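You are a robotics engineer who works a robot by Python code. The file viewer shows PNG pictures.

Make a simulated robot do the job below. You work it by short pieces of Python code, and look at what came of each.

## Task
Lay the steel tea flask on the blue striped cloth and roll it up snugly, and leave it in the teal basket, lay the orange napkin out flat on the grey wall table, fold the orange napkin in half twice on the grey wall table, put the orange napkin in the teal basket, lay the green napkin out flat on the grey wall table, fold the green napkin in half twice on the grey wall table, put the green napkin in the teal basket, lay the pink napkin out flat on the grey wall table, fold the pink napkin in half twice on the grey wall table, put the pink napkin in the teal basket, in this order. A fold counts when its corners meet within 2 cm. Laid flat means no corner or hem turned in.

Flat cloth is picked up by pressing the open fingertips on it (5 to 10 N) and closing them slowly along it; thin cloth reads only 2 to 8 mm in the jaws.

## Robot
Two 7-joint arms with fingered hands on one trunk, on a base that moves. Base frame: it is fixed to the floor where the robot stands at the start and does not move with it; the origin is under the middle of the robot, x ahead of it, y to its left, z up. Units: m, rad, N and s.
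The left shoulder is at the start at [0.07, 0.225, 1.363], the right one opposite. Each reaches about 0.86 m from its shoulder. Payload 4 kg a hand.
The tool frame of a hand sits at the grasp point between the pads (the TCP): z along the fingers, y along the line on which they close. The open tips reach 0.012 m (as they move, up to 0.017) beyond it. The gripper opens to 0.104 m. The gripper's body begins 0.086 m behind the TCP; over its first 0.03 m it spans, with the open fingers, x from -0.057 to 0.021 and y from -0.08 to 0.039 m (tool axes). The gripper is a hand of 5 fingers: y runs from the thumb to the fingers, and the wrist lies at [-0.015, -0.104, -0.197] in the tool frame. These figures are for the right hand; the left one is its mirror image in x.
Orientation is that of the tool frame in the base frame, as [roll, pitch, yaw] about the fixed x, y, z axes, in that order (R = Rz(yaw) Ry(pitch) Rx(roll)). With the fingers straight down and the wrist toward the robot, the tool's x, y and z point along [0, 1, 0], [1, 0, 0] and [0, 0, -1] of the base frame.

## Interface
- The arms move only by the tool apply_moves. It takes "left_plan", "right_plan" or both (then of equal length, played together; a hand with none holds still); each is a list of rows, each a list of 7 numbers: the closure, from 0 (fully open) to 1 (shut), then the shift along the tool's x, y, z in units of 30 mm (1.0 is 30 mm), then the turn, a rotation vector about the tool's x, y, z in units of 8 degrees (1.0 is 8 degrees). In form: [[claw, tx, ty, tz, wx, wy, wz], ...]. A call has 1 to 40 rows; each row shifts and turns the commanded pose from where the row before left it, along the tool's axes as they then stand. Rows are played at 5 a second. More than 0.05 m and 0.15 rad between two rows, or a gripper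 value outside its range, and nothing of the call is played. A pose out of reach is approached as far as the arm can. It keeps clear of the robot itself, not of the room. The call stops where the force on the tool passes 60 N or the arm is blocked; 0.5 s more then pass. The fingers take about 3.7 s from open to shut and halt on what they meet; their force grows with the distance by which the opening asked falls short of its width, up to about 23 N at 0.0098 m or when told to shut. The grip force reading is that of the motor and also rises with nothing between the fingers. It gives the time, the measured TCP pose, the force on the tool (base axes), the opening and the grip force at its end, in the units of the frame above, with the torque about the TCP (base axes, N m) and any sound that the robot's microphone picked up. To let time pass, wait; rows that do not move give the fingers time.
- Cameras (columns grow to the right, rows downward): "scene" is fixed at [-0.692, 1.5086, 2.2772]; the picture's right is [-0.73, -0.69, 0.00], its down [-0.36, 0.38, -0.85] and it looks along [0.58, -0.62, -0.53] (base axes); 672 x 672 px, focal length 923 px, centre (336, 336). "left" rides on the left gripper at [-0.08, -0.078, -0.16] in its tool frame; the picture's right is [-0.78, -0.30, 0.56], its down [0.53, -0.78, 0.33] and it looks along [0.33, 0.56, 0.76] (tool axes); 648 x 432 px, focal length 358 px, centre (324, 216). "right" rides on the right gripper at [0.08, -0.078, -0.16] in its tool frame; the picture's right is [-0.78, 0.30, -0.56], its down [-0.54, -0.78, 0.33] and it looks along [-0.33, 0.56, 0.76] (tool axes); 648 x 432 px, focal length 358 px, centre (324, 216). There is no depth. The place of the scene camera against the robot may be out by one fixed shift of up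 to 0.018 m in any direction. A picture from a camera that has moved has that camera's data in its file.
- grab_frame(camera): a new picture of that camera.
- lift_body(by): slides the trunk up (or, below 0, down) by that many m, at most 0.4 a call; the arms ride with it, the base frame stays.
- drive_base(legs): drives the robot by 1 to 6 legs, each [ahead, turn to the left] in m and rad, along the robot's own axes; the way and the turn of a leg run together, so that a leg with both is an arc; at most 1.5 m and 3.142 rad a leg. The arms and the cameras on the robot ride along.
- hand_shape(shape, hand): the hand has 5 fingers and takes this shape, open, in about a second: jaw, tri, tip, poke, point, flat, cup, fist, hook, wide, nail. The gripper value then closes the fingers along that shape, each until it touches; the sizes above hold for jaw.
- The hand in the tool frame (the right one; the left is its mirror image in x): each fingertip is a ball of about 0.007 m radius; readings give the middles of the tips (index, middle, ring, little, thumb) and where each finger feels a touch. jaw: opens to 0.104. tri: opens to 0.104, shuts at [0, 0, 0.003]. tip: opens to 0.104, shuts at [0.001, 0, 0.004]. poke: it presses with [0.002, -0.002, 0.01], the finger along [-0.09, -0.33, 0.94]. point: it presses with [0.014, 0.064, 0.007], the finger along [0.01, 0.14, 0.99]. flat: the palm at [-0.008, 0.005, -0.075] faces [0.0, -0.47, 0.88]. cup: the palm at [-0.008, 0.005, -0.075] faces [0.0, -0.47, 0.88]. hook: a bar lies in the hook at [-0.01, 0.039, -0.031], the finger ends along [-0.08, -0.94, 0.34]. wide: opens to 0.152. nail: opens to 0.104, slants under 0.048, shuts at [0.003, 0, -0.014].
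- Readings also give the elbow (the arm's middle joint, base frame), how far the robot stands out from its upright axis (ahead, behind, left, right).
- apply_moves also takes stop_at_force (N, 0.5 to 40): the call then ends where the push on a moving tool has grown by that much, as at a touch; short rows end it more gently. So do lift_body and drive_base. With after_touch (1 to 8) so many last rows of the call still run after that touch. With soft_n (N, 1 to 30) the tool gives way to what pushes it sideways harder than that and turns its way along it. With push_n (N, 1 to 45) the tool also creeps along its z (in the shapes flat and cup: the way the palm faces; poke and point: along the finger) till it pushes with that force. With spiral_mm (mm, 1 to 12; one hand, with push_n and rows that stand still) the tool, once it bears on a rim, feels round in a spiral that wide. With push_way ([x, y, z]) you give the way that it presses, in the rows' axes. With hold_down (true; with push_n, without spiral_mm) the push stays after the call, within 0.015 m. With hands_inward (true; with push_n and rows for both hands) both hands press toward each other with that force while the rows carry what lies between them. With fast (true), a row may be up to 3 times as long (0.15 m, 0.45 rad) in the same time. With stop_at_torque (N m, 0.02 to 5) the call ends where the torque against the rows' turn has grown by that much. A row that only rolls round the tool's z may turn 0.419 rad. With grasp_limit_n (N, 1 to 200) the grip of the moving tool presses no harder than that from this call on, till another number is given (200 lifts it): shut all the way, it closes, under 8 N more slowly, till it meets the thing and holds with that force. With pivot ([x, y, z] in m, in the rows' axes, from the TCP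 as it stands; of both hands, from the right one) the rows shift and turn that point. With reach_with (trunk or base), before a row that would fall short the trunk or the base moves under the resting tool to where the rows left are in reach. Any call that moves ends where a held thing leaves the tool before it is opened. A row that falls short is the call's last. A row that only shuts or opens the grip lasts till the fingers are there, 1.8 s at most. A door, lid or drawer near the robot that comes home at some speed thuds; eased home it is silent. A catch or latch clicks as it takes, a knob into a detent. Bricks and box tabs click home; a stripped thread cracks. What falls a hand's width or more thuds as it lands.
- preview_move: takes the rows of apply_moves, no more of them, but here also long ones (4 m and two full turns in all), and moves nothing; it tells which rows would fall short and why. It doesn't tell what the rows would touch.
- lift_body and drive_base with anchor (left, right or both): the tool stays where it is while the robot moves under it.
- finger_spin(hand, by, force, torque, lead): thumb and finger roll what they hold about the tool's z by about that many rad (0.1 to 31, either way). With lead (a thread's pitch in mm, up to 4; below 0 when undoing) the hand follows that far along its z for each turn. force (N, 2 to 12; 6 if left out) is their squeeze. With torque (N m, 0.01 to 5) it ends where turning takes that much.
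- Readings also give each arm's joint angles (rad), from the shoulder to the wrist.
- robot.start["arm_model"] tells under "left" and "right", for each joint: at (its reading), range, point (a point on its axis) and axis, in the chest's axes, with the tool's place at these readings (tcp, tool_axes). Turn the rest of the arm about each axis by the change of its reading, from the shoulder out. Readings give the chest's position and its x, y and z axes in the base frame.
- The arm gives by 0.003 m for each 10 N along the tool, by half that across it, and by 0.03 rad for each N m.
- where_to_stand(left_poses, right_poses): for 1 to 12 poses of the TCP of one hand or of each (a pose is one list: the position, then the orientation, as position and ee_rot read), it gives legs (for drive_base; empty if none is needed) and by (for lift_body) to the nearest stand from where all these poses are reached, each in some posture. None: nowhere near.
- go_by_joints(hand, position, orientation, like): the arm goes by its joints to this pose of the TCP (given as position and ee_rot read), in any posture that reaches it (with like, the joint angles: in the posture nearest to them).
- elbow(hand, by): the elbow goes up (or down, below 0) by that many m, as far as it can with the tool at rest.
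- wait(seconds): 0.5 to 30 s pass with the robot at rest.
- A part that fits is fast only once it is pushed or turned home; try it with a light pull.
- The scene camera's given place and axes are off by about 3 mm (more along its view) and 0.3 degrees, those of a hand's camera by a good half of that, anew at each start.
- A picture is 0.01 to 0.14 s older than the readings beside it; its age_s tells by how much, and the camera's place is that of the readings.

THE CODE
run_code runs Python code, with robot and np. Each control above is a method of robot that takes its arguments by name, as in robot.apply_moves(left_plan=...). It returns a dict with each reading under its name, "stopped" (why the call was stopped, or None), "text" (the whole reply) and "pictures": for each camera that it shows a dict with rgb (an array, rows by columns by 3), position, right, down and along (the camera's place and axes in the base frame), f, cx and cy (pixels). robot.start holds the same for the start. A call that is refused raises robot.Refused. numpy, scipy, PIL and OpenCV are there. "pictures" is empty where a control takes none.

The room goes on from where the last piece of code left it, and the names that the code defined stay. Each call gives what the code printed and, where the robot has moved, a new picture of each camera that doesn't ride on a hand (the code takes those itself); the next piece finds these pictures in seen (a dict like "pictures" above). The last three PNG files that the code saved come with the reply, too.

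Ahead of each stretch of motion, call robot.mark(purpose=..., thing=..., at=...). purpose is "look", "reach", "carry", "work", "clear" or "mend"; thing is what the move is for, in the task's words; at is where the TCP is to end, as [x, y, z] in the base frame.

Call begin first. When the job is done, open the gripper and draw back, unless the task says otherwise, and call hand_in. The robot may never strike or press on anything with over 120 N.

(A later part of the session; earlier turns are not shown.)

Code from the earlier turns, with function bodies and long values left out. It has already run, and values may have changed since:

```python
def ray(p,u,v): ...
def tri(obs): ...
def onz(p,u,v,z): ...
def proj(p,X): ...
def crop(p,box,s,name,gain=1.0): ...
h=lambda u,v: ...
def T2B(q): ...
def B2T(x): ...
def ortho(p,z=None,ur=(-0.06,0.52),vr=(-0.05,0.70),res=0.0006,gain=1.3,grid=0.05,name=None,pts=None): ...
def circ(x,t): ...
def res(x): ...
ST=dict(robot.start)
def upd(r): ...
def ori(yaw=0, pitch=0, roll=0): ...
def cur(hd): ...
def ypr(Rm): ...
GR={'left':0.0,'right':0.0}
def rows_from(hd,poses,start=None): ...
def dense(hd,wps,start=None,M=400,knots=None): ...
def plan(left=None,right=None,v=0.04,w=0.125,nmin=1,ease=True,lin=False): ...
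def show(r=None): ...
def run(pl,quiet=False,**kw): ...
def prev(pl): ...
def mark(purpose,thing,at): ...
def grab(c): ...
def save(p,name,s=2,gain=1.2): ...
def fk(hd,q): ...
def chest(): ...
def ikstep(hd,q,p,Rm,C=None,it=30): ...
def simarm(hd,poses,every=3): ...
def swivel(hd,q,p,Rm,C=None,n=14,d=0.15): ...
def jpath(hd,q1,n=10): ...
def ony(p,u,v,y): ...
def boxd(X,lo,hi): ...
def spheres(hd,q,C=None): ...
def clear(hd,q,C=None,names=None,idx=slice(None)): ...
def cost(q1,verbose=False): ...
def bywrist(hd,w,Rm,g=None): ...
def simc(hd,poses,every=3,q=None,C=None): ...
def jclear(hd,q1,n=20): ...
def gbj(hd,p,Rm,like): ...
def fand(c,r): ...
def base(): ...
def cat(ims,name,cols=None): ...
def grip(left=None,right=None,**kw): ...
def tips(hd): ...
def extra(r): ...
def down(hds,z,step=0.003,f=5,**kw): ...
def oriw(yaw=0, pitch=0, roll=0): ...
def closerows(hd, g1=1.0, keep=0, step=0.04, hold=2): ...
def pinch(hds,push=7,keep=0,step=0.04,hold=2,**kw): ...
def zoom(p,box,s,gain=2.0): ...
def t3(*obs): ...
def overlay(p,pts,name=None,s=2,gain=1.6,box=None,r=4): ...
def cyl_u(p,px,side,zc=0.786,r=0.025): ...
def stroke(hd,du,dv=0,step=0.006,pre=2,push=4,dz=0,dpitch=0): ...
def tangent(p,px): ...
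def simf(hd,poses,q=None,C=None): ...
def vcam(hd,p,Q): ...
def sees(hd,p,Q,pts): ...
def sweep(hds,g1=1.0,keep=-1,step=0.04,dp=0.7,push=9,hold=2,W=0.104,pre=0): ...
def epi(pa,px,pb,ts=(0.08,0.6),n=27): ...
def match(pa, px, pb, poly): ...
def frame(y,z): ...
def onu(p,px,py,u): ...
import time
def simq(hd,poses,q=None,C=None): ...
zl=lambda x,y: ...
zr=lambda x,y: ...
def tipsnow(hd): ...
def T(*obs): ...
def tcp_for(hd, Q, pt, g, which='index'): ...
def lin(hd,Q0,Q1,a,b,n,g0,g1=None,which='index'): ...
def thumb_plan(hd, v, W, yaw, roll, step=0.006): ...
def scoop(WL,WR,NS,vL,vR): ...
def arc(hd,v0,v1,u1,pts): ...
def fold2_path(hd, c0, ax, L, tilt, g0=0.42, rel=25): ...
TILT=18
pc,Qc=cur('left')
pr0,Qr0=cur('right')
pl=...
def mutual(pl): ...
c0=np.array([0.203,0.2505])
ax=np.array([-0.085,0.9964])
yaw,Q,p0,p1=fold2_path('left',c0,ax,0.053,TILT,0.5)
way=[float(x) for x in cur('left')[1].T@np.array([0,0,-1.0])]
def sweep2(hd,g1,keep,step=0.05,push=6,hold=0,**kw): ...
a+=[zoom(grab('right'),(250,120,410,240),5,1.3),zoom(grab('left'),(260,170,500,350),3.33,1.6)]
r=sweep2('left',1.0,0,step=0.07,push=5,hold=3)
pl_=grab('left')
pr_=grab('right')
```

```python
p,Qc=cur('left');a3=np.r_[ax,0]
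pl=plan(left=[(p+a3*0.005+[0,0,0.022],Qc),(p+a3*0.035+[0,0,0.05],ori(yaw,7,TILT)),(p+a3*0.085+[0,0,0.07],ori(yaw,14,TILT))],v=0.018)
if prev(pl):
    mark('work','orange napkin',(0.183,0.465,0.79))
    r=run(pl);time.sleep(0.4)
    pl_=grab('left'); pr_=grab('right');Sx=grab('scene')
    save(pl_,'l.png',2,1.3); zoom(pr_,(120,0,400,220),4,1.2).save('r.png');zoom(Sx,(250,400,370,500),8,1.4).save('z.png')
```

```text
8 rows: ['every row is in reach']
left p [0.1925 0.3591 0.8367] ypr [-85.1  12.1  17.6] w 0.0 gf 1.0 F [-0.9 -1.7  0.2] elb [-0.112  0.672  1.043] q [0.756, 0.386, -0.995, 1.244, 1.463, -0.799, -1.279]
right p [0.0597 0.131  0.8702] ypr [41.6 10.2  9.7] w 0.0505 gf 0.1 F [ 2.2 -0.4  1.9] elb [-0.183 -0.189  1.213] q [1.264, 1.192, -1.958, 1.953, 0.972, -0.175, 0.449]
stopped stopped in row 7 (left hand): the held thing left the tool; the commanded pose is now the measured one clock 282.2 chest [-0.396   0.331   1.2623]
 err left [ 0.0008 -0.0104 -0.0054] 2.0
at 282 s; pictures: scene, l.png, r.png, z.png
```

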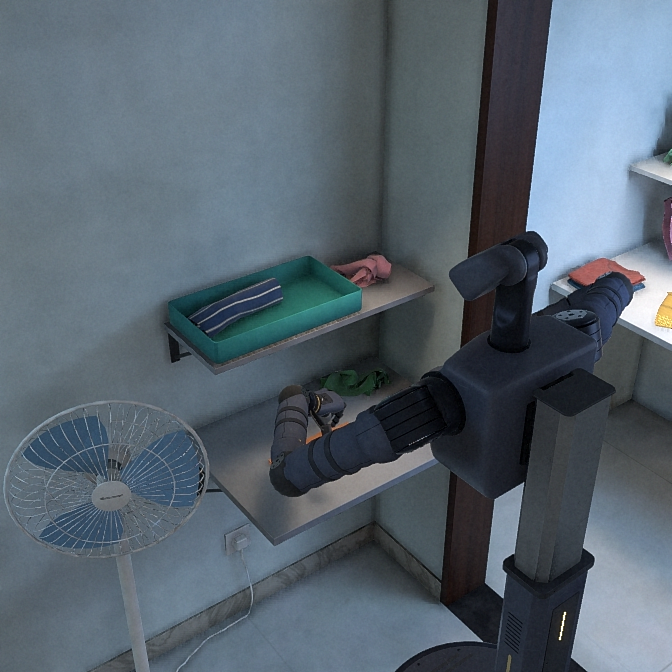

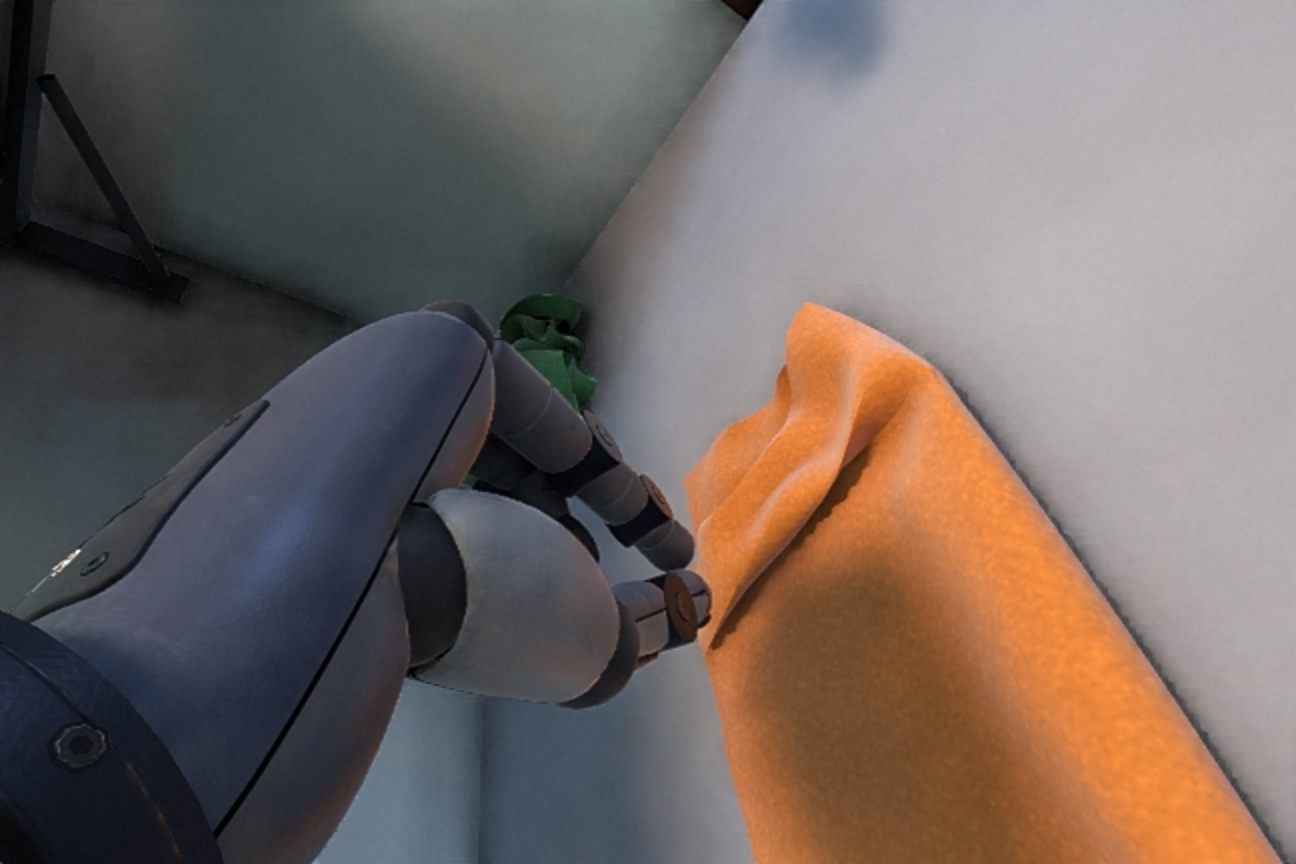

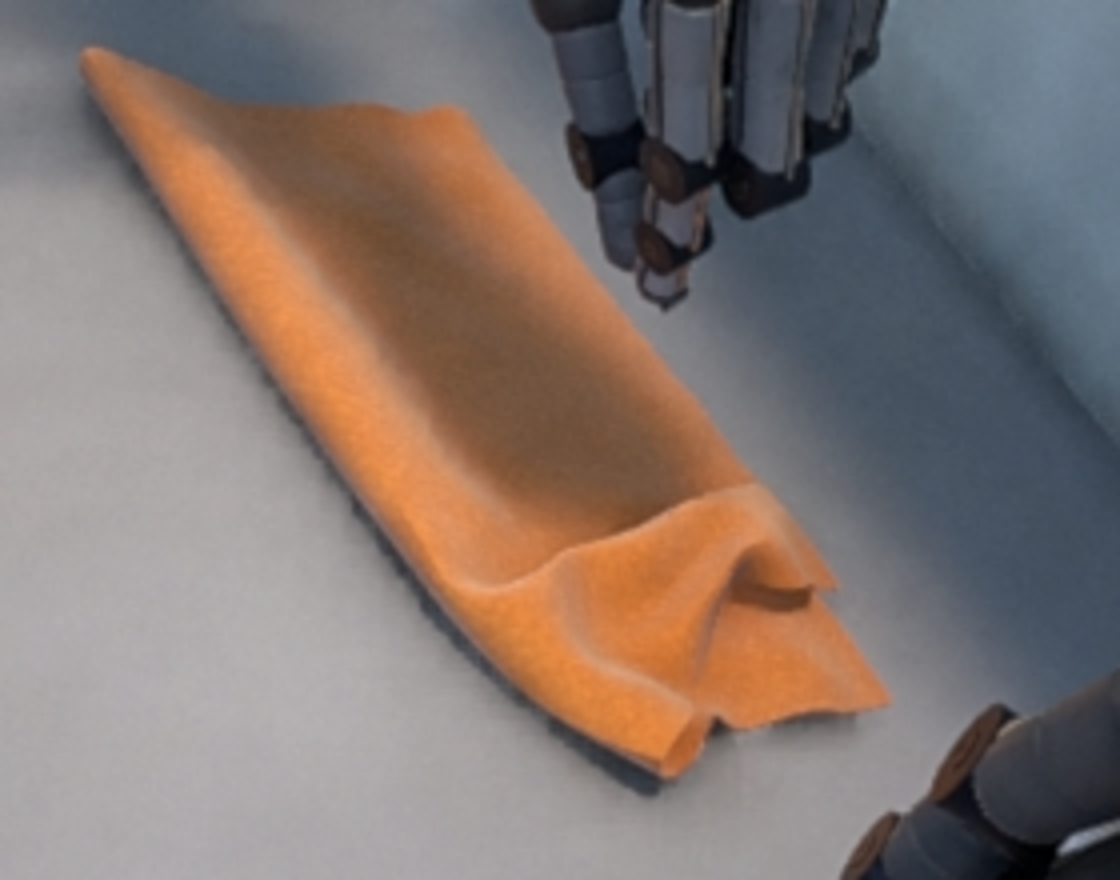

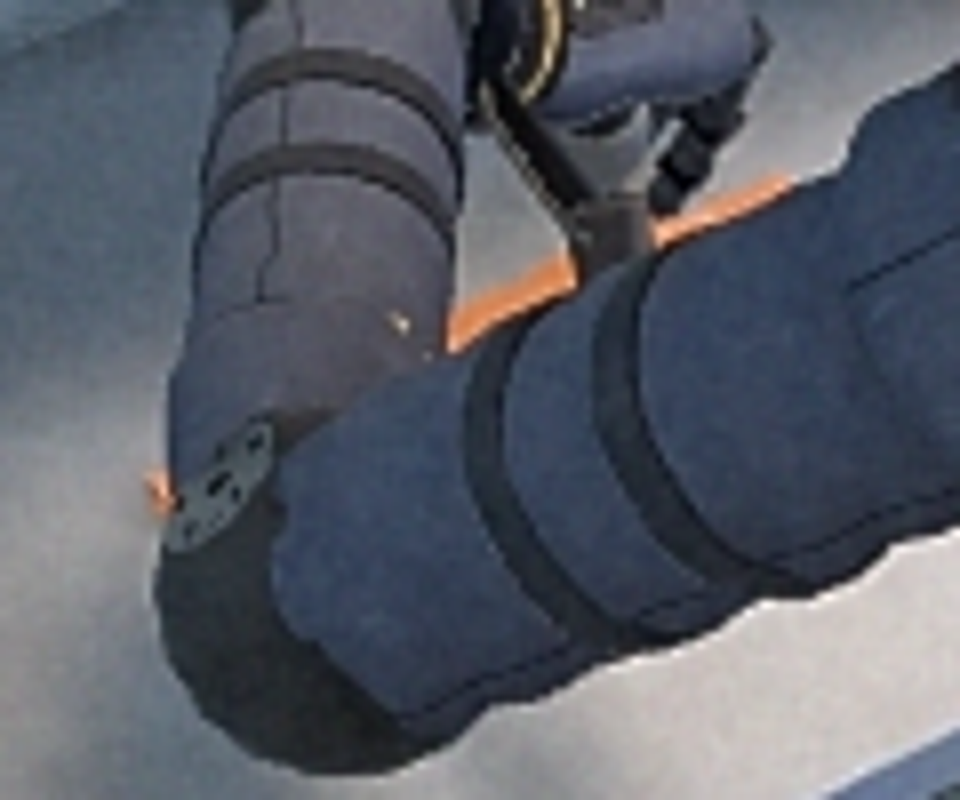

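```python
pl_=grab('left'); pr_=grab('right');M1={'left':pl_,'right':pr_}
cat([ortho(pl_,z=0.765,ur=(0.08,0.31),vr=(0.20,0.44),res=0.0003,gain=1.3,grid=0.02),ortho(pr_,z=0.765,ur=(0.08,0.31),vr=(0.20,0.44),res=0.0003,gain=1.2,grid=0.02)],'o.png')
zr=lambda x,y:(2*(120+x/4),2*(y/4))
print('bottom corner',t3((pl_,686,479),(pr_,*zr(890,705))))
print('top corner',t3((pl_,699,527),(pr_,*zr(836,588))))
print('crease end',t3((pl_,807,303),(pr_,*zr(690,708))))
print('pleat ridge',t3((pl_,842,465),(pr_,*zr(565,552))))
```

```text
bottom corner (array([0.2584, 0.2559, 0.7571]), array([0.0008, 0.0008]))
top corner (array([0.2501, 0.292 , 0.7683]), array([0.0028, 0.0028]))
crease end (array([0.1585, 0.2524, 0.7818]), array([0.0049, 0.0049]))
pleat ridge (array([0.1697, 0.3173, 0.77  ]), array([0.0014, 0.0014]))
at 282 s; pictures: o.png
```

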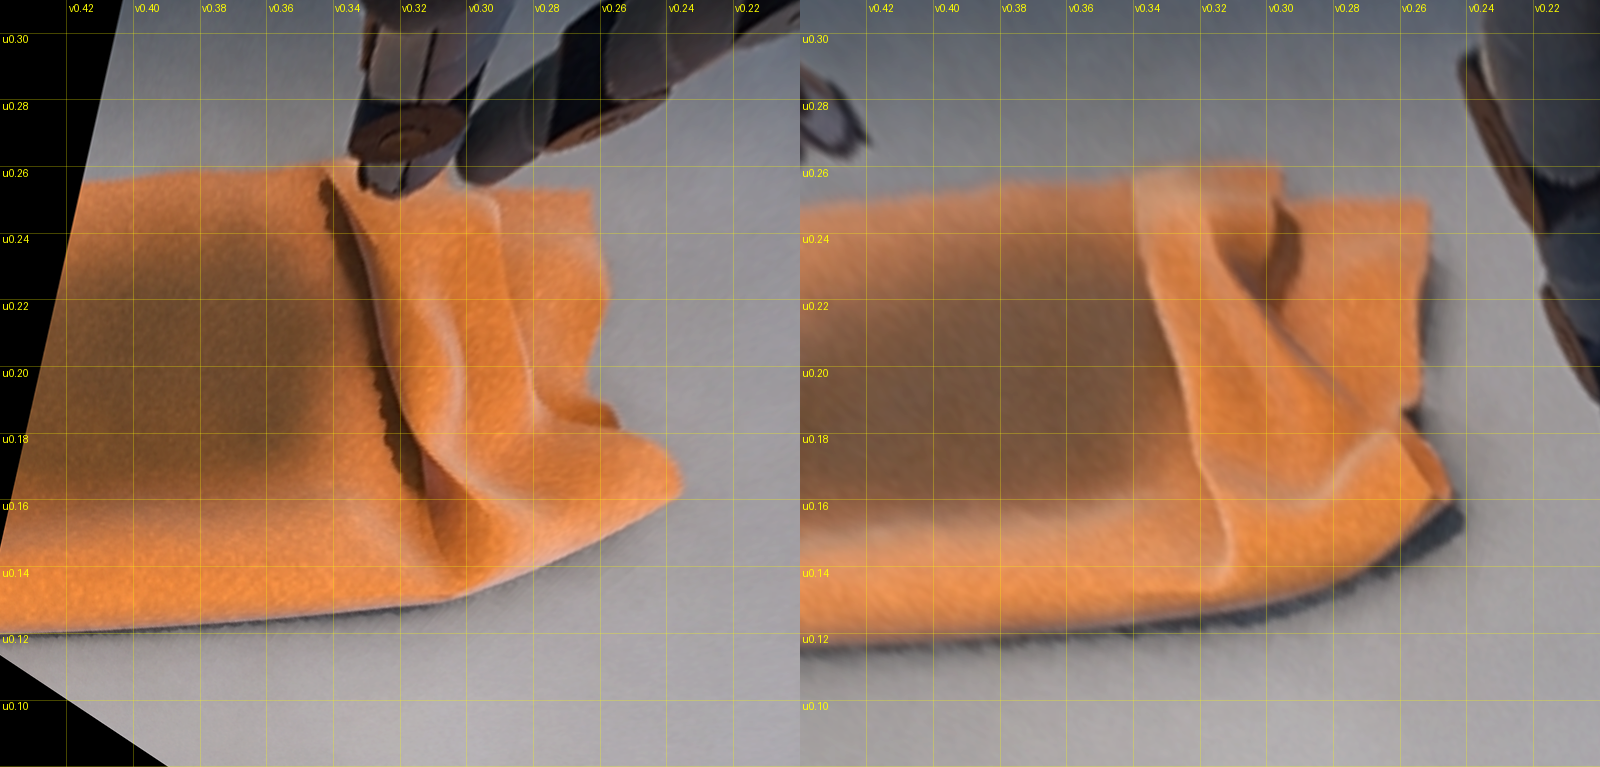

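```python
gL,gR=0.68,0.68
QL=ori(-60,10,5);QR=ori(55,-9,0)
tL=np.array([0.183,0.455,0.770]);iR=np.array([0.238,0.303,0.770])
plM=plan(left=[(tcp_for('left',ori(-72,10,12),(0.187,0.42,0.82),0.8,'thumb'),ori(-72,10,12),0.8),(tcp_for('left',QL,tL+[0,0,0.02],gL,'thumb'),QL,gL),(tcp_for('left',QL,tL+[0,0,0.002],gL,'thumb'),QL,gL)],
         right=[((0.15,0.20,0.845),ori(48,-3,5),0.6),(tcp_for('right',QR,iR+[-0.004,0,0.03],gR),QR,gR),(tcp_for('right',QR,iR+[0,0,0.003],gR),QR,gR)],v=0.025)
seq={hd:list(plM[hd]) for hd in plM}
seq['left']+=[seq['left'][-1]]*5;seq['right']+=lin('right',QR,QR,iR,iR+[0,-0.04,0],5,gR)
def rot_path(a0,b0,a1,b1,n):
    c0,c1=(a0+b0)/2,(a1+b1)/2;d0,d1=b0-a0,b1-a1;L=np.linalg.norm(d0[:2]);t0=np.arctan2(d0[1],d0[0]);t1=np.arctan2(d1[1],d1[0]);t1=t0+(t1-t0+np.pi)%(2*np.pi)-np.pi
    st=np.ones(n);st[0]=st[-1]=0.5;ss=np.cumsum(st)/st.sum();A=[];B=[]
    for s in ss:
        c=c0*(1-s)+c1*s;t=t0*(1-s)+t1*s;e=np.array([np.cos(t),np.sin(t),0])*L/2;A.append(c-e);B.append(c+e)
    return A,B,ss
A_,B_,ss=rot_path(tL,np.array([0.196,0.28,0.77]),np.array([0.18,0.37,0.77]),np.array([0.004,0.37,0.77]),18)
for a,b,s in zip(A_,B_,ss):
    Q1=ori(55-35*s,-9,10*s);seq['right'].append((tcp_for('right',Q1,b,gR),Q1,gR));seq['left'].append((tcp_for('left',QL,a,gL,'thumb'),QL,gL))
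for hd in seq:
    Qs,e,elb,mn=simq(hd,seq[hd]);print(hd,e,np.round(elb,2),mn);print(np.round(Qs[::4],2))
mutual(seq);prev(plM)
```

```text
left 0.00018241782416748405 [-0.13  0.64  1.02] {'wall': 0.316, 'back': 0.179, 'shelf': 0.066, 'basket': 0.089, 'table': -0.005, 'fan': 0.091}
[[ 0.76  0.38 -0.99  1.22  1.47 -0.8  -1.27]
 [ 0.73  0.46 -1.    1.29  1.35 -0.75 -0.99]
 [ 0.7   0.49 -0.97  1.27  1.33 -0.72 -0.86]
 [ 0.67  0.45 -0.96  1.17  1.34 -0.67 -0.86]
 [ 0.67  0.45 -0.96  1.17  1.34 -0.67 -0.86]
 [ 0.69  0.42 -0.96  1.12  1.37 -0.67 -0.9 ]
 [ 0.71  0.38 -0.97  1.07  1.35 -0.67 -0.9 ]
 [ 0.72  0.34 -0.99  1.07  1.3  -0.65 -0.84]
 [ 0.71  0.31 -1.02  1.11  1.2  -0.63 -0.71]]
right 0.00015591542477483826 [-0.06  0.    1.1 ] {'wall': 0.036, 'back': 0.157, 'shelf': 0.023, 'basket': 0.049, 'table': -0.004, 'fan': 0.369}
[[ 1.33  1.12 -2.02  1.9   1.06 -0.19  0.41]
 [ 1.5   0.7  -2.17  1.57  1.57 -0.31  0.08]
 [ 1.39  0.38 -2.05  1.17  1.77 -0.48 -0.17]
 [ 1.24  0.23 -1.96  0.85  1.87 -0.56 -0.45]
 [ 1.24  0.31 -1.94  0.89  1.88 -0.56 -0.5 ]
 [ 1.44  0.36 -2.31  1.4   1.26 -0.31  0.56]
 [ 1.32  0.47 -2.13  1.61  0.79 -0.54  1.02]
 [ 1.19  0.48 -2.01  1.75  0.57 -0.74  1.3 ]
 [ 1.08  0.43 -1.94  1.82  0.44 -0.92  1.52]]
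between arms 0.031
12 rows: ['every row is in reach']
at 282 s; pictures: scene
```

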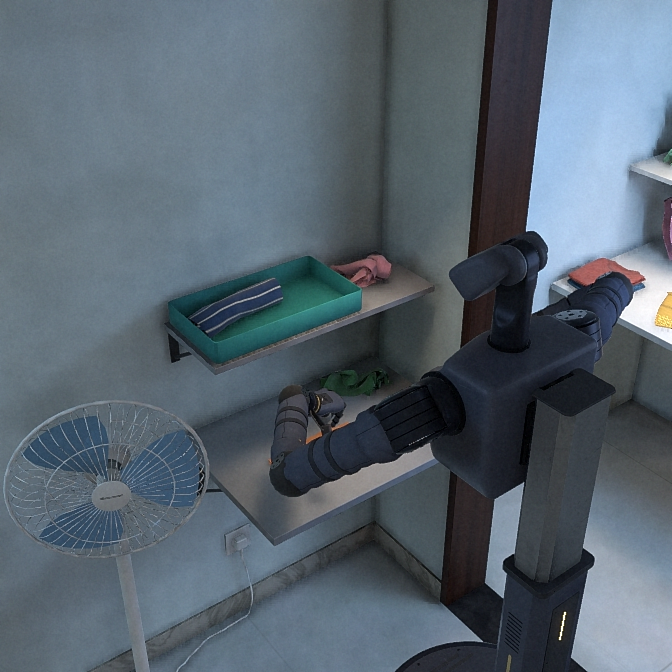

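```python
QR=ori(42,-8,0)
plM=plan(left=[(tcp_for('left',ori(-72,10,12),(0.187,0.42,0.82),0.8,'thumb'),ori(-72,10,12),0.8),(tcp_for('left',QL,tL+[0,0,0.02],gL,'thumb'),QL,gL),(tcp_for('left',QL,tL+[0,0,0.002],gL,'thumb'),QL,gL)],
         right=[((0.14,0.205,0.835),ori(38,0,3),0.6),(tcp_for('right',QR,iR+[-0.006,0,0.035],gR),QR,gR),(tcp_for('right',QR,iR+[0,0,0.022],gR),QR,gR)],v=0.025)
Qs,e,elb,mn=simq('right',plM['right']);print(np.round(Qs[-1],2),mn)
if prev(plM):
    mark('mend','orange napkin',tcp_for('right',QR,iR,gR))
    r=run(plM)
    pl_=grab('left'); pr_=grab('right')
    save(pl_,'l.png',2,1.3); save(pr_,'r.png',2,1.2)
```

```text
[ 1.24  0.3  -1.86  1.04  1.39 -0.58  0.17] {'wall': 0.06, 'back': 0.156, 'shelf': 0.037, 'basket': 0.06, 'table': 0.019, 'fan': 0.424}
11 rows: ['every row is in reach']
left p [0.1937 0.4347 0.7796] ypr [-60.2  10.1   5. ] w 0.0302 gf 0.0 F [-1.  -0.5 -0.2] elb [-0.142  0.695  1.029] q [0.653, 0.466, -0.949, 1.21, 1.318, -0.67, -0.846]
right p [0.2208 0.2876 0.799 ] ypr [41.9 -8.   0.2] w 0.0327 gf 0.0 F [ 1.1 -3.5  1.4] elb [-0.019  0.029  1.151] q [1.232, 0.321, -1.831, 1.086, 1.328, -0.602, 0.208]
stopped None clock 285.0 chest [-0.3958  0.3305  1.2621]
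 err left [-0.0001 -0.0003 -0.    ] 0.3
 err right [-0.0002 -0.0001  0.0001] 0.2
at 285 s; pictures: scene, l.png, r.png
```

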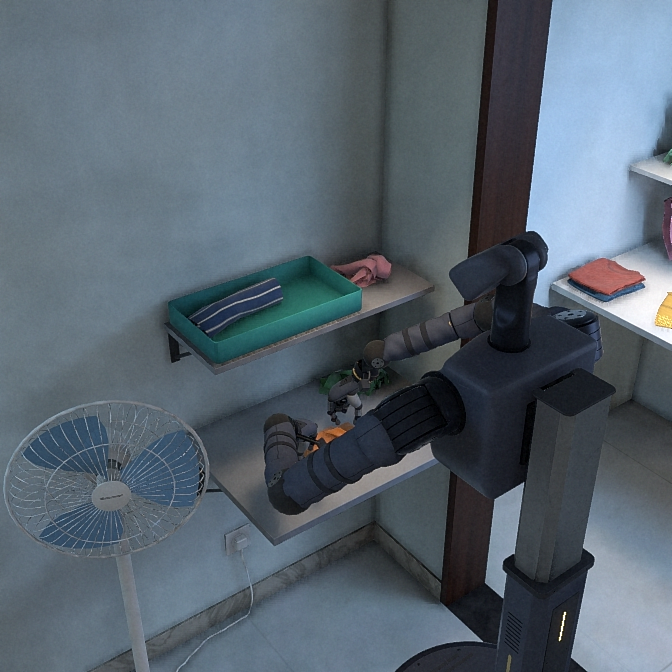

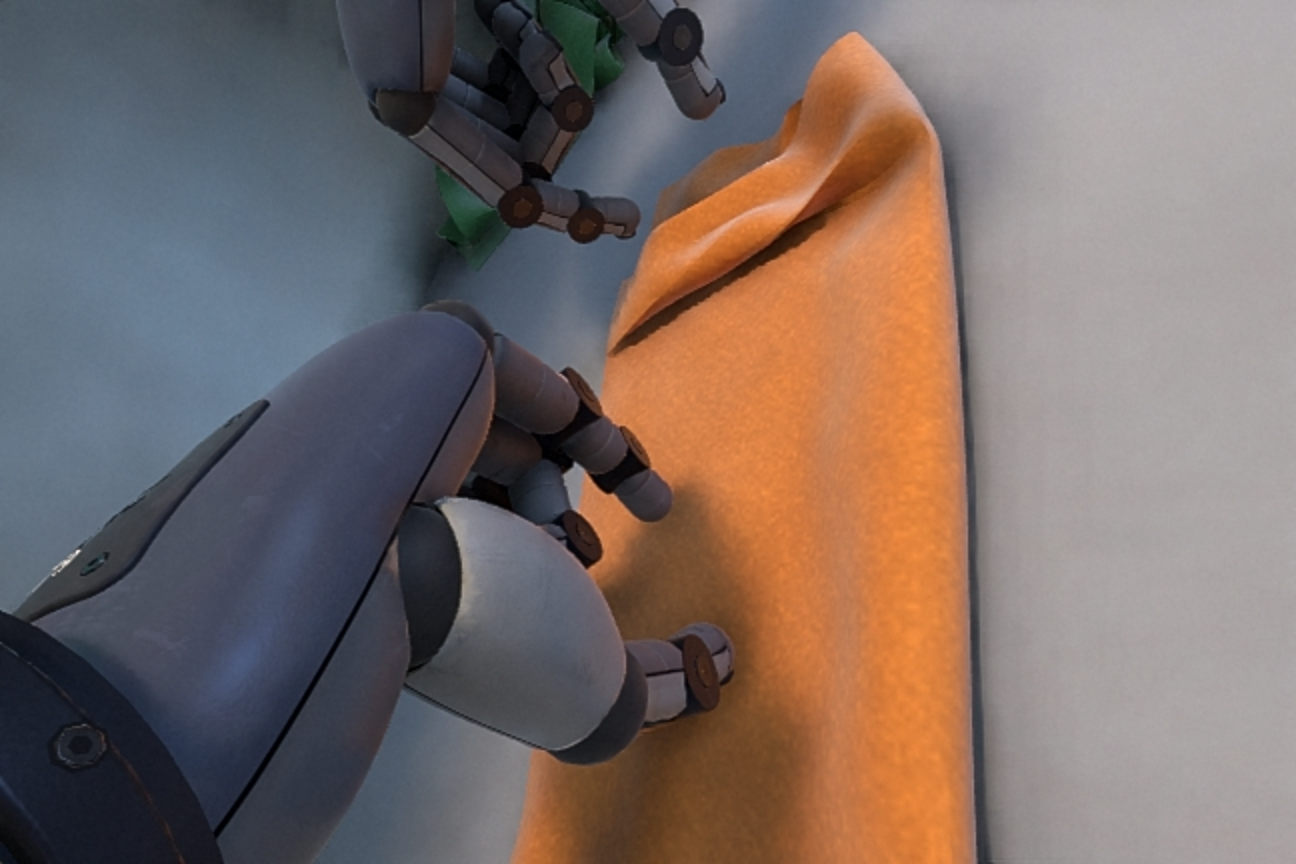

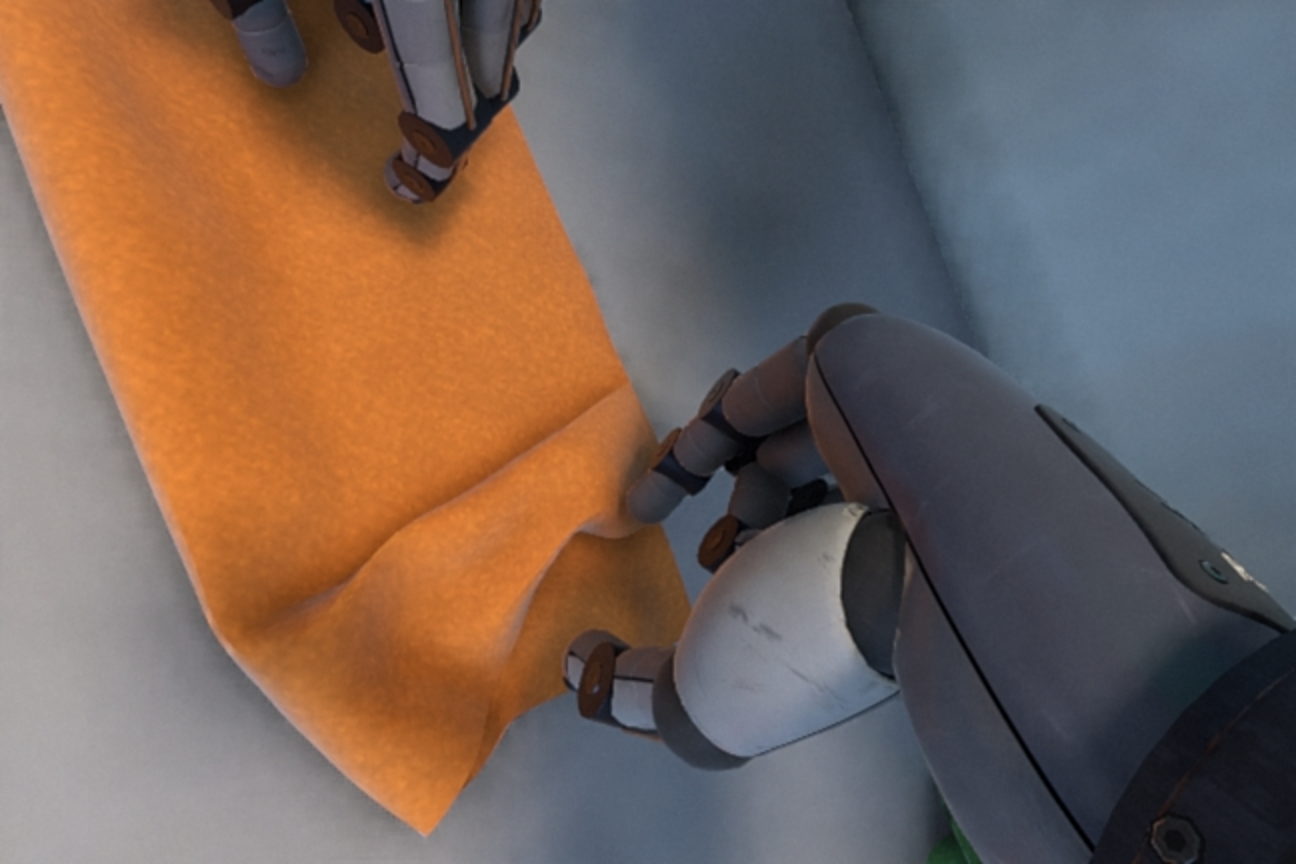

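```python
iR=np.array([0.240,0.306,0.7725])
pl={'right':lin('right',QR,QR,tips('right')[0],iR,3,gR),'left':lin('left',QL,QL,tips('left')[4],tL+[0,0,-0.001],3,gL,which='thumb')}
r=run(pl,quiet=True)
pR_,QRc=cur('right');pL_,QLc=cur('left');n=6;d=np.array([0.001,-0.039,0])
pl={'right':[(pR_,QRc,gR)]*2+[(pR_+d*(i+1)/n,QRc,gR) for i in range(n)],'left':[(pL_,QLc,gL)]*(n+2)}
r=run(pl,push_n=4);extra(r);print(tips('right')[0],tips('left')[4])
pl_=grab('left'); pr_=grab('right')
save(pl_,'l.png',2,1.3); save(pr_,'r.png',2,1.2)
```

```text
left p [0.1941 0.4343 0.7774] ypr [-59.6   9.9   5. ] w 0.0306 gf 0.1 F [-1.5 -0.2  4. ] elb [-0.142  0.693  1.028] q [0.653, 0.459, -0.949, 1.201, 1.309, -0.663, -0.84]
right p [0.2234 0.2516 0.7763] ypr [42.3 -7.8 -0.2] w 0.0327 gf 0.0 F [ 0.8 -2.3  1.7] elb [-0.029  0.013  1.137] q [1.175, 0.37, -1.799, 1.042, 1.37, -0.564, 0.072]
stopped None clock 288.1 chest [-0.3969  0.3303  1.2622]
 err right [-0.0007 -0.     -0.0019] 0.2
 err left [ 0.     -0.0007  0.0001] 0.1
['left_ft_torque: [-0.23, -0.2, 0.02]', 'left_shape: tip', 'left_fingertips: [[0.0002, 0.0239, 0.0037], [0.0096, -0.0048, -0.0476], [0.025, -0.0073, -0.0549], [0.0367, -0.0082, -0.061], [-0.0002, -0.0233, 0.0032]]', 'left_touch: [-, -, -, -, [-0.0029, -0.0281, 0.0122]]', 'right_ft_torque: [0.26, 0.3, 0.23]', 'right_shape: tip', 'right_fingertips: [[0.0, 0.0234, 0.004], [-0.0089, -0.0044, -0.0473], [-0.0251, -0.0066, -0.0562], [-0.0366, -0.0085, -0.0615], [-0.0001, -0.0254, 0.0028]]']
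[0.2401 0.2668 0.7692] [0.1831 0.4538 0.7702]
at 288 s; pictures: scene, l.png, r.png
```

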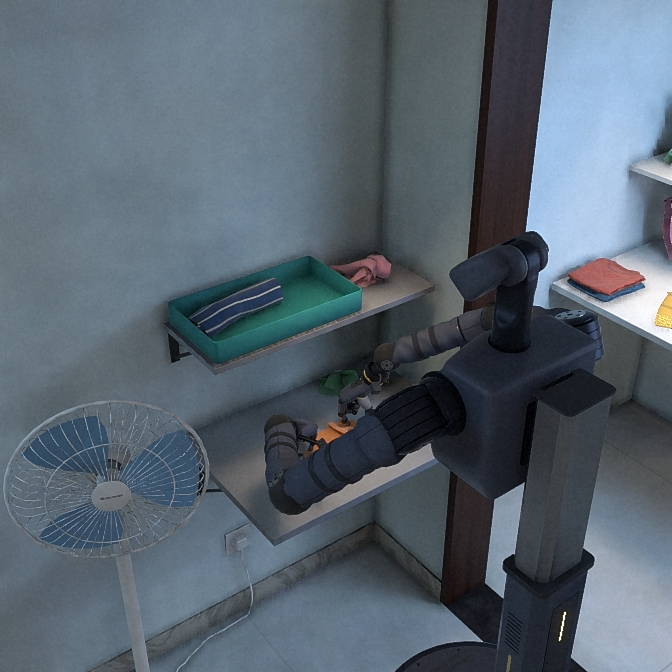

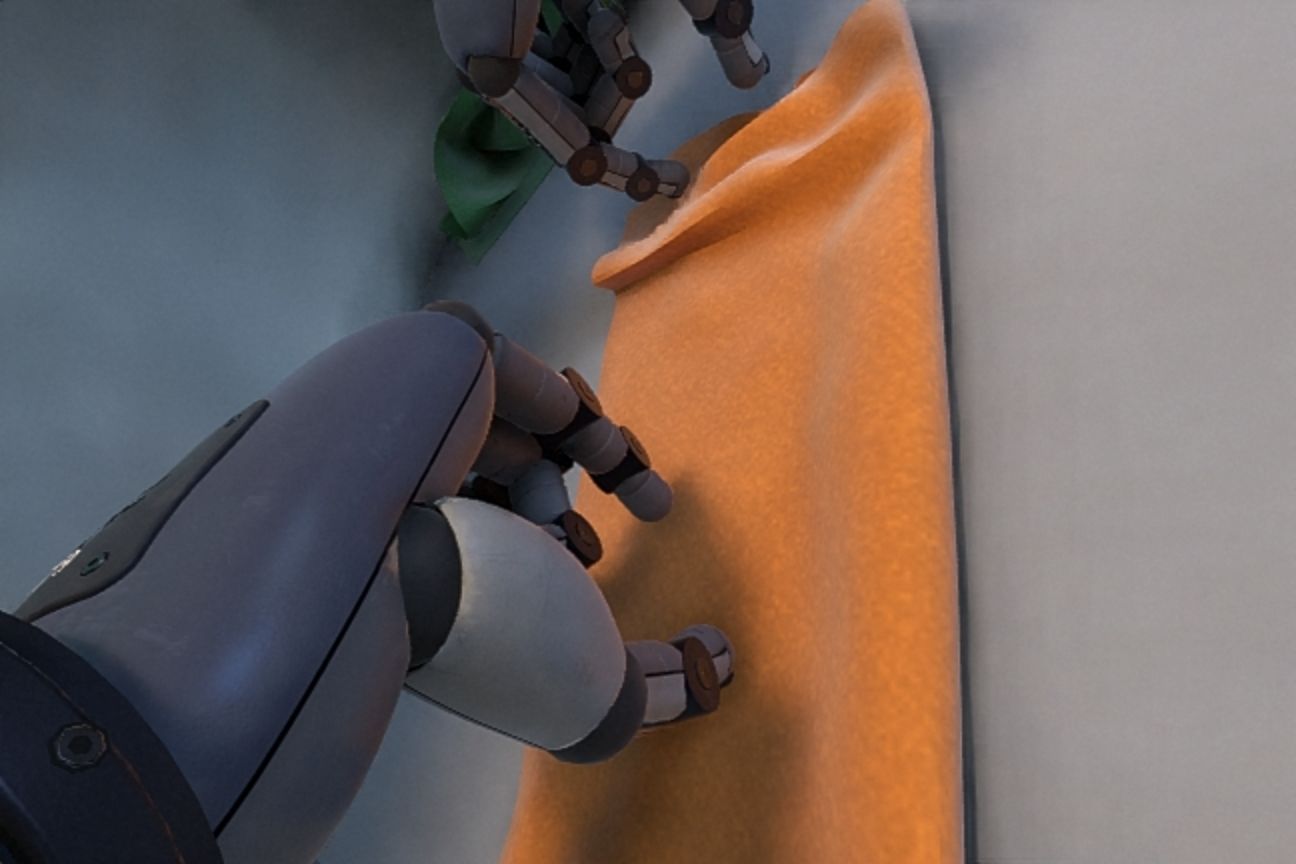

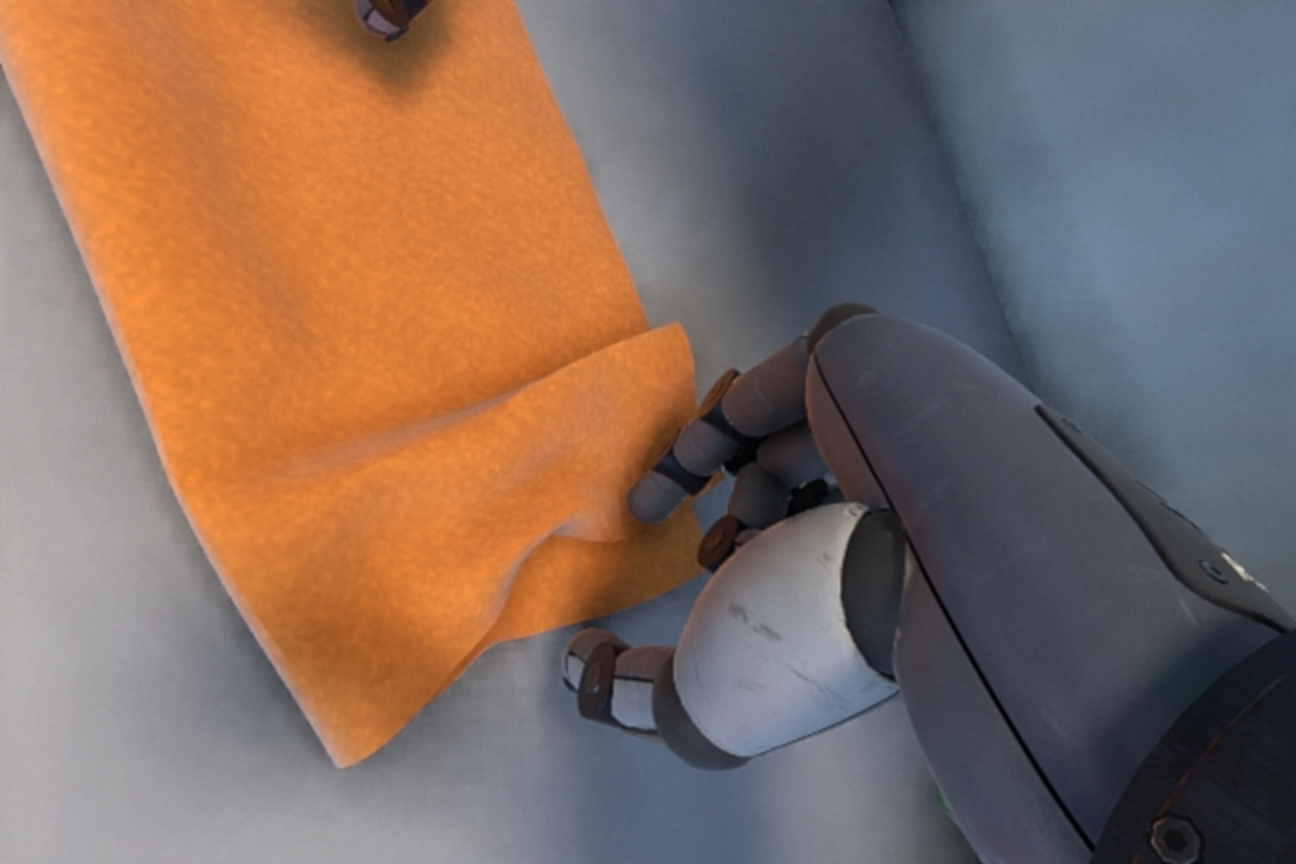

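```python
cat([ortho(pl_,z=0.765,ur=(0.08,0.31),vr=(0.20,0.44),res=0.0003,gain=1.3,grid=0.02),ortho(pr_,z=0.765,ur=(0.08,0.31),vr=(0.20,0.44),res=0.0003,gain=1.2,grid=0.02)],'o.png')
```

```text
at 288 s; pictures: o.png
```

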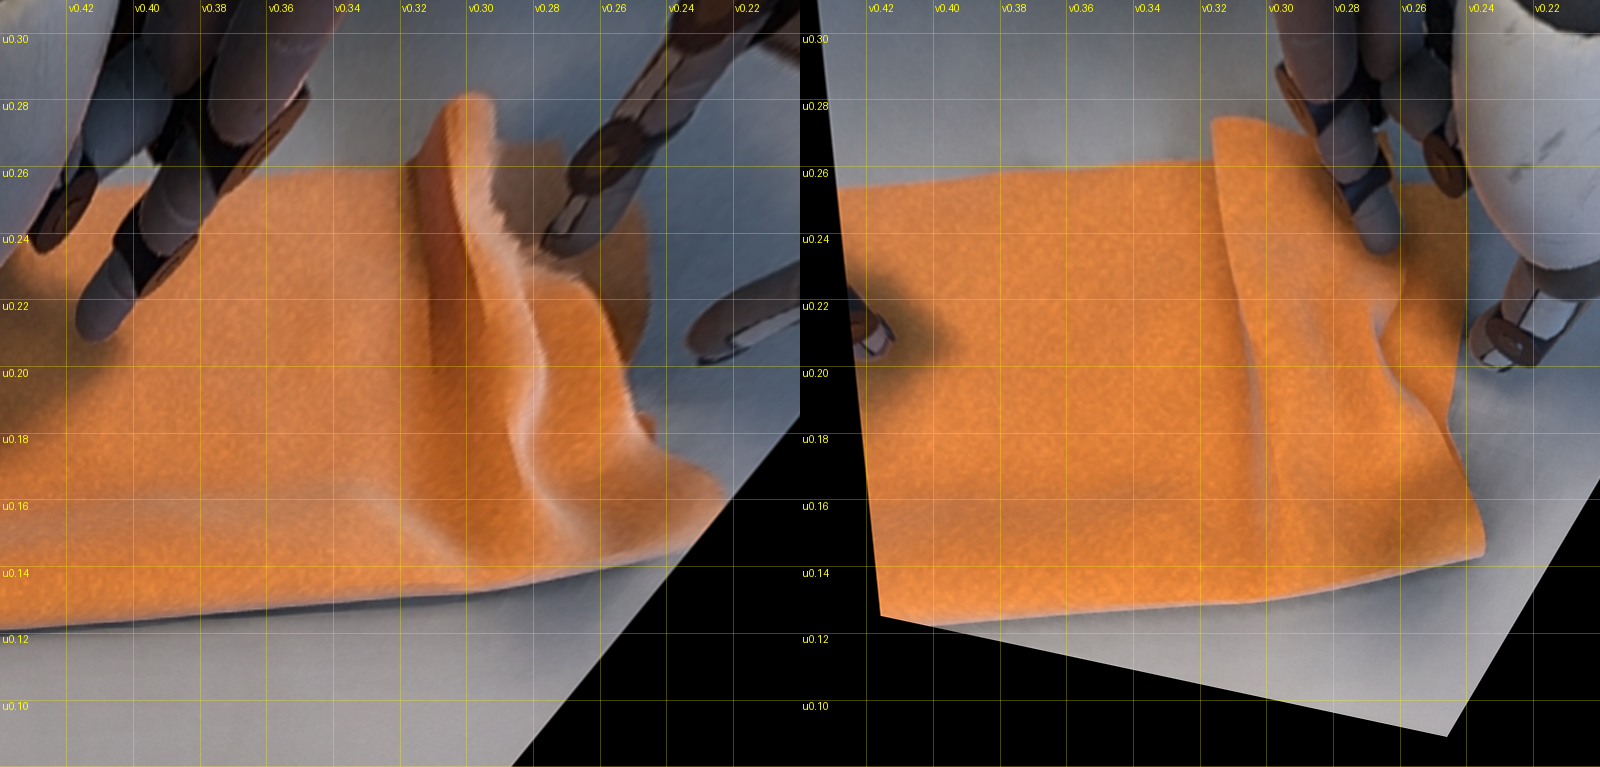

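```python
pR_,QRc=cur('right');pL_,QLc=cur('left');n=5;d=np.array([-0.007,-0.025,0])
pl={'right':[(pR_+d*(i+1)/n,QRc,gR) for i in range(n)],'left':[(pL_,QLc,gL)]*n}
r=run(pl,push_n=4);print(tips('right')[0],tips('left')[4])
pl_=grab('left'); pr_=grab('right')
cat([ortho(pl_,z=0.765,ur=(0.08,0.31),vr=(0.20,0.44),res=0.0003,gain=1.3,grid=0.02),ortho(pr_,z=0.765,ur=(0.08,0.31),vr=(0.20,0.44),res=0.0003,gain=1.2,grid=0.02)],'o.png')
```

```text
left p [0.1943 0.4343 0.7771] ypr [-59.7  10.1   5.1] w 0.0327 gf 0.1 F [-0.6 -0.3  3. ] elb [-0.142  0.693  1.028] q [0.651, 0.459, -0.949, 1.197, 1.311, -0.661, -0.843]
right p [0.2164 0.2261 0.776 ] ypr [42.3 -7.7 -0.3] w 0.0325 gf 0.0 F [ 0.3 -1.3  5.4] elb [-0.037 -0.01   1.139] q [1.171, 0.443, -1.796, 1.105, 1.36, -0.553, 0.061]
stopped None clock 289.7 chest [-0.3969  0.3302  1.2622]
 err right [ 0.0001 -0.0006 -0.0003] 0.2
 err left [ 0.0002  0.     -0.0003] 0.1
[0.2332 0.2413 0.7689] [0.1829 0.4558 0.7696]
at 290 s; pictures: scene, o.png
```

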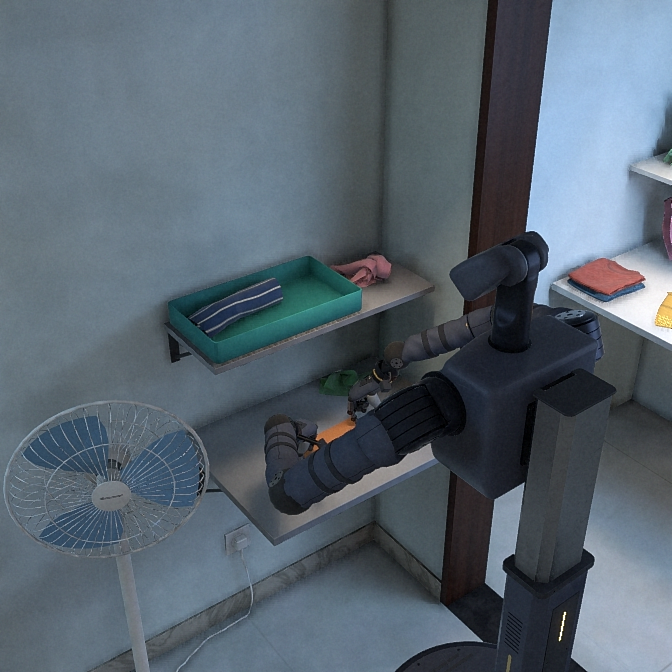

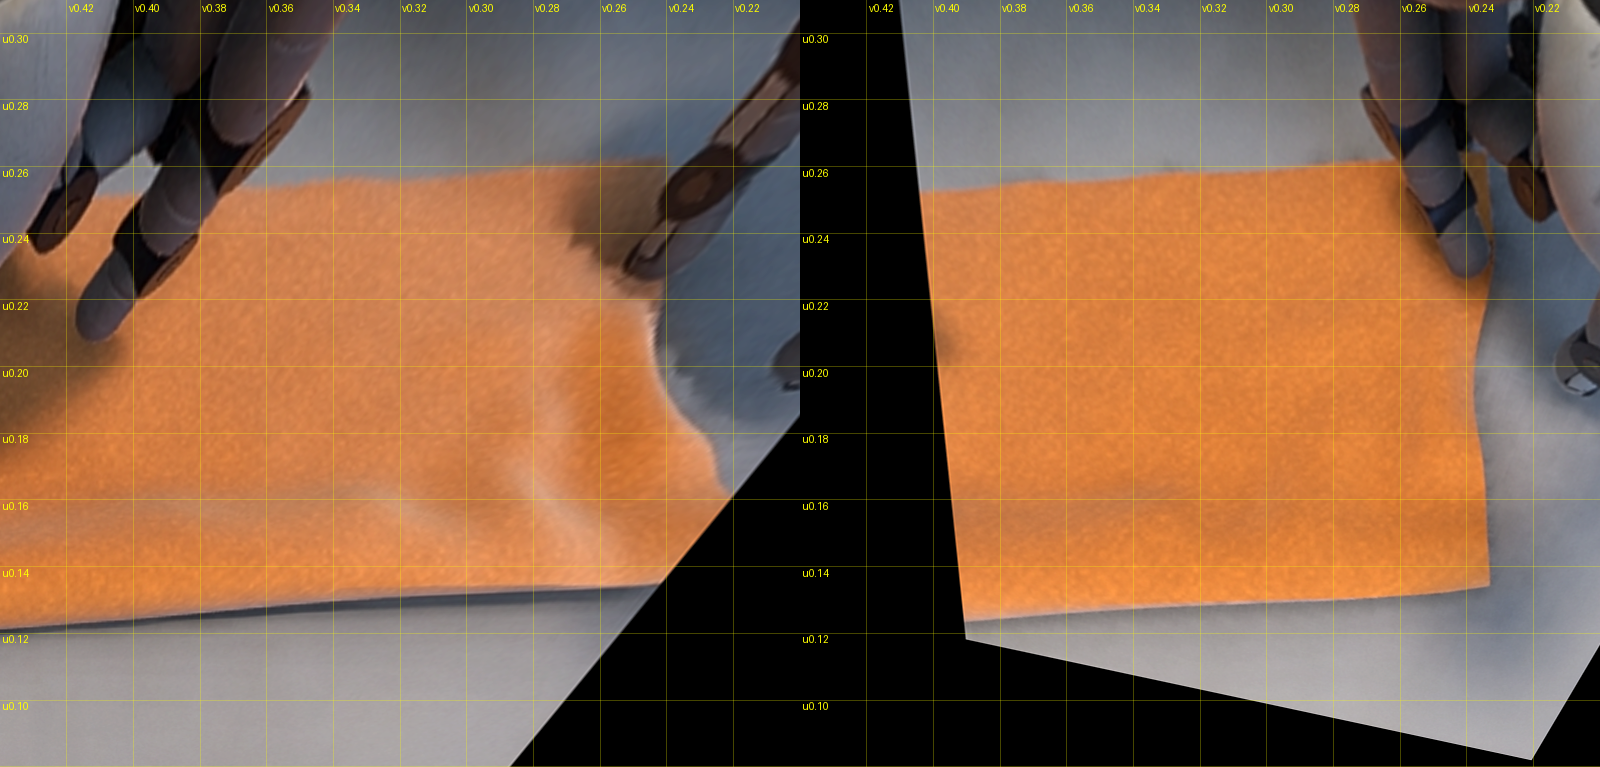

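```python
a=tips('right')[0];b=np.array([0.1965,0.264,0.7715])
pl=plan(right=[(tcp_for('right',QR,a+[-0.003,0.001,0.015],gR),QR,gR),(tcp_for('right',QR,(a+b)/2+[0,0,0.02],gR),QR,gR),(tcp_for('right',QR,b+[0,0,0.010],gR),QR,gR),(tcp_for('right',QR,b,gR),QR,gR)],v=0.015)
mark('reach','orange napkin',pl['right'][-1][0])
r=run(pl,quiet=True)
a0=tips('left')[4];b0=tips('right')[0];L_=np.linalg.norm((a0-b0)[:2]);print(a0,b0,L_)
A_,B_,ss=rot_path(a0,b0,np.array([0.005+L_,0.37,a0[2]]),np.array([0.005,0.37,b0[2]]),17)
pL_,QLc=cur('left');pR_,QRc=cur('right');oL=QLc.T@(a0-pL_);oR=QRc.T@(b0-pR_)
pl={'left':[(pL_,QLc,gL)]*2,'right':[(pR_,QRc,gR)]*2}
for a,b,s in zip(A_,B_,ss):
    Q1=ori(42-27*s,-8,10*s);a=np.r_[a[:2],a0[2]];b=np.r_[b[:2],b0[2]]
    pl['right'].append((b-Q1@oR,Q1,gR));pl['left'].append((a-QLc@oL,QLc,gL))
mutual(pl)
if prev(pl):
    mark('work','orange napkin',pl['right'][-1][0])
    r=run(pl,push_n=5);extra(r);print(tips('right')[0],tips('left')[4])
    pl_=grab('left'); pr_=grab('right')
    save(pl_,'l.png',2,1.3); save(pr_,'r.png',2,1.2)
    cat([ortho(pl_,z=0.765,ur=(-0.06,0.31),vr=(0.24,0.50),res=0.0004,gain=1.2,grid=0.02),ortho(pr_,z=0.765,ur=(-0.06,0.31),vr=(0.24,0.50),res=0.0004,gain=1.1,grid=0.02)],'o.png')
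```

```text
[0.1828 0.4558 0.77  ] [0.1962 0.2635 0.7696] 0.1926965047827333
between arms 0.048
19 rows: ['every row is in reach']
left p [0.2092 0.3493 0.7768] ypr [-59.8   9.8   5.1] w 0.0325 gf 0.0 F [0.7 2.1 4.1] elb [-0.114  0.632  1.025] q [0.714, 0.262, -1.0, 1.075, 1.152, -0.639, -0.702]
right p [-0.0158  0.3628  0.7775] ypr [15.  -8.   9.8] w 0.0317 gf 0.1 F [ 1.9 -2.7  2.3] elb [-0.11  -0.01   1.036] q [0.742, 0.438, -1.59, 1.854, 0.276, -1.154, 1.414]
stopped None clock 296.1 chest [-0.3962  0.3306  1.2622]
 err left [ 0.      0.0007 -0.0006] 0.2
 err right [ 0.0007 -0.0001  0.0008] 0.2
['left_ft_torque: [-0.11, -0.13, -0.14]', 'left_shape: tip', 'left_fingertips: [[0.0002, 0.0239, 0.0037], [0.0096, -0.0048, -0.0476], [0.025, -0.0073, -0.0549], [0.0367, -0.0082, -0.061], [0.0005, -0.024, 0.0029]]', 'left_touch: [-, -, -, -, [-0.003, -0.0276, 0.0116]]', 'right_ft_torque: [0.13, 0.52, 0.19]', 'right_shape: tip', 'right_fingertips: [[0.0, 0.0234, 0.004], [-0.0089, -0.0044, -0.0473], [-0.0251, -0.0066, -0.0562], [-0.0366, -0.0085, -0.0615], [-0.0001, -0.0254, 0.0028]]']
[0.0057 0.3699 0.7704] [0.1985 0.3699 0.7699]
at 296 s; pictures: scene, l.png, r.png, o.png
```

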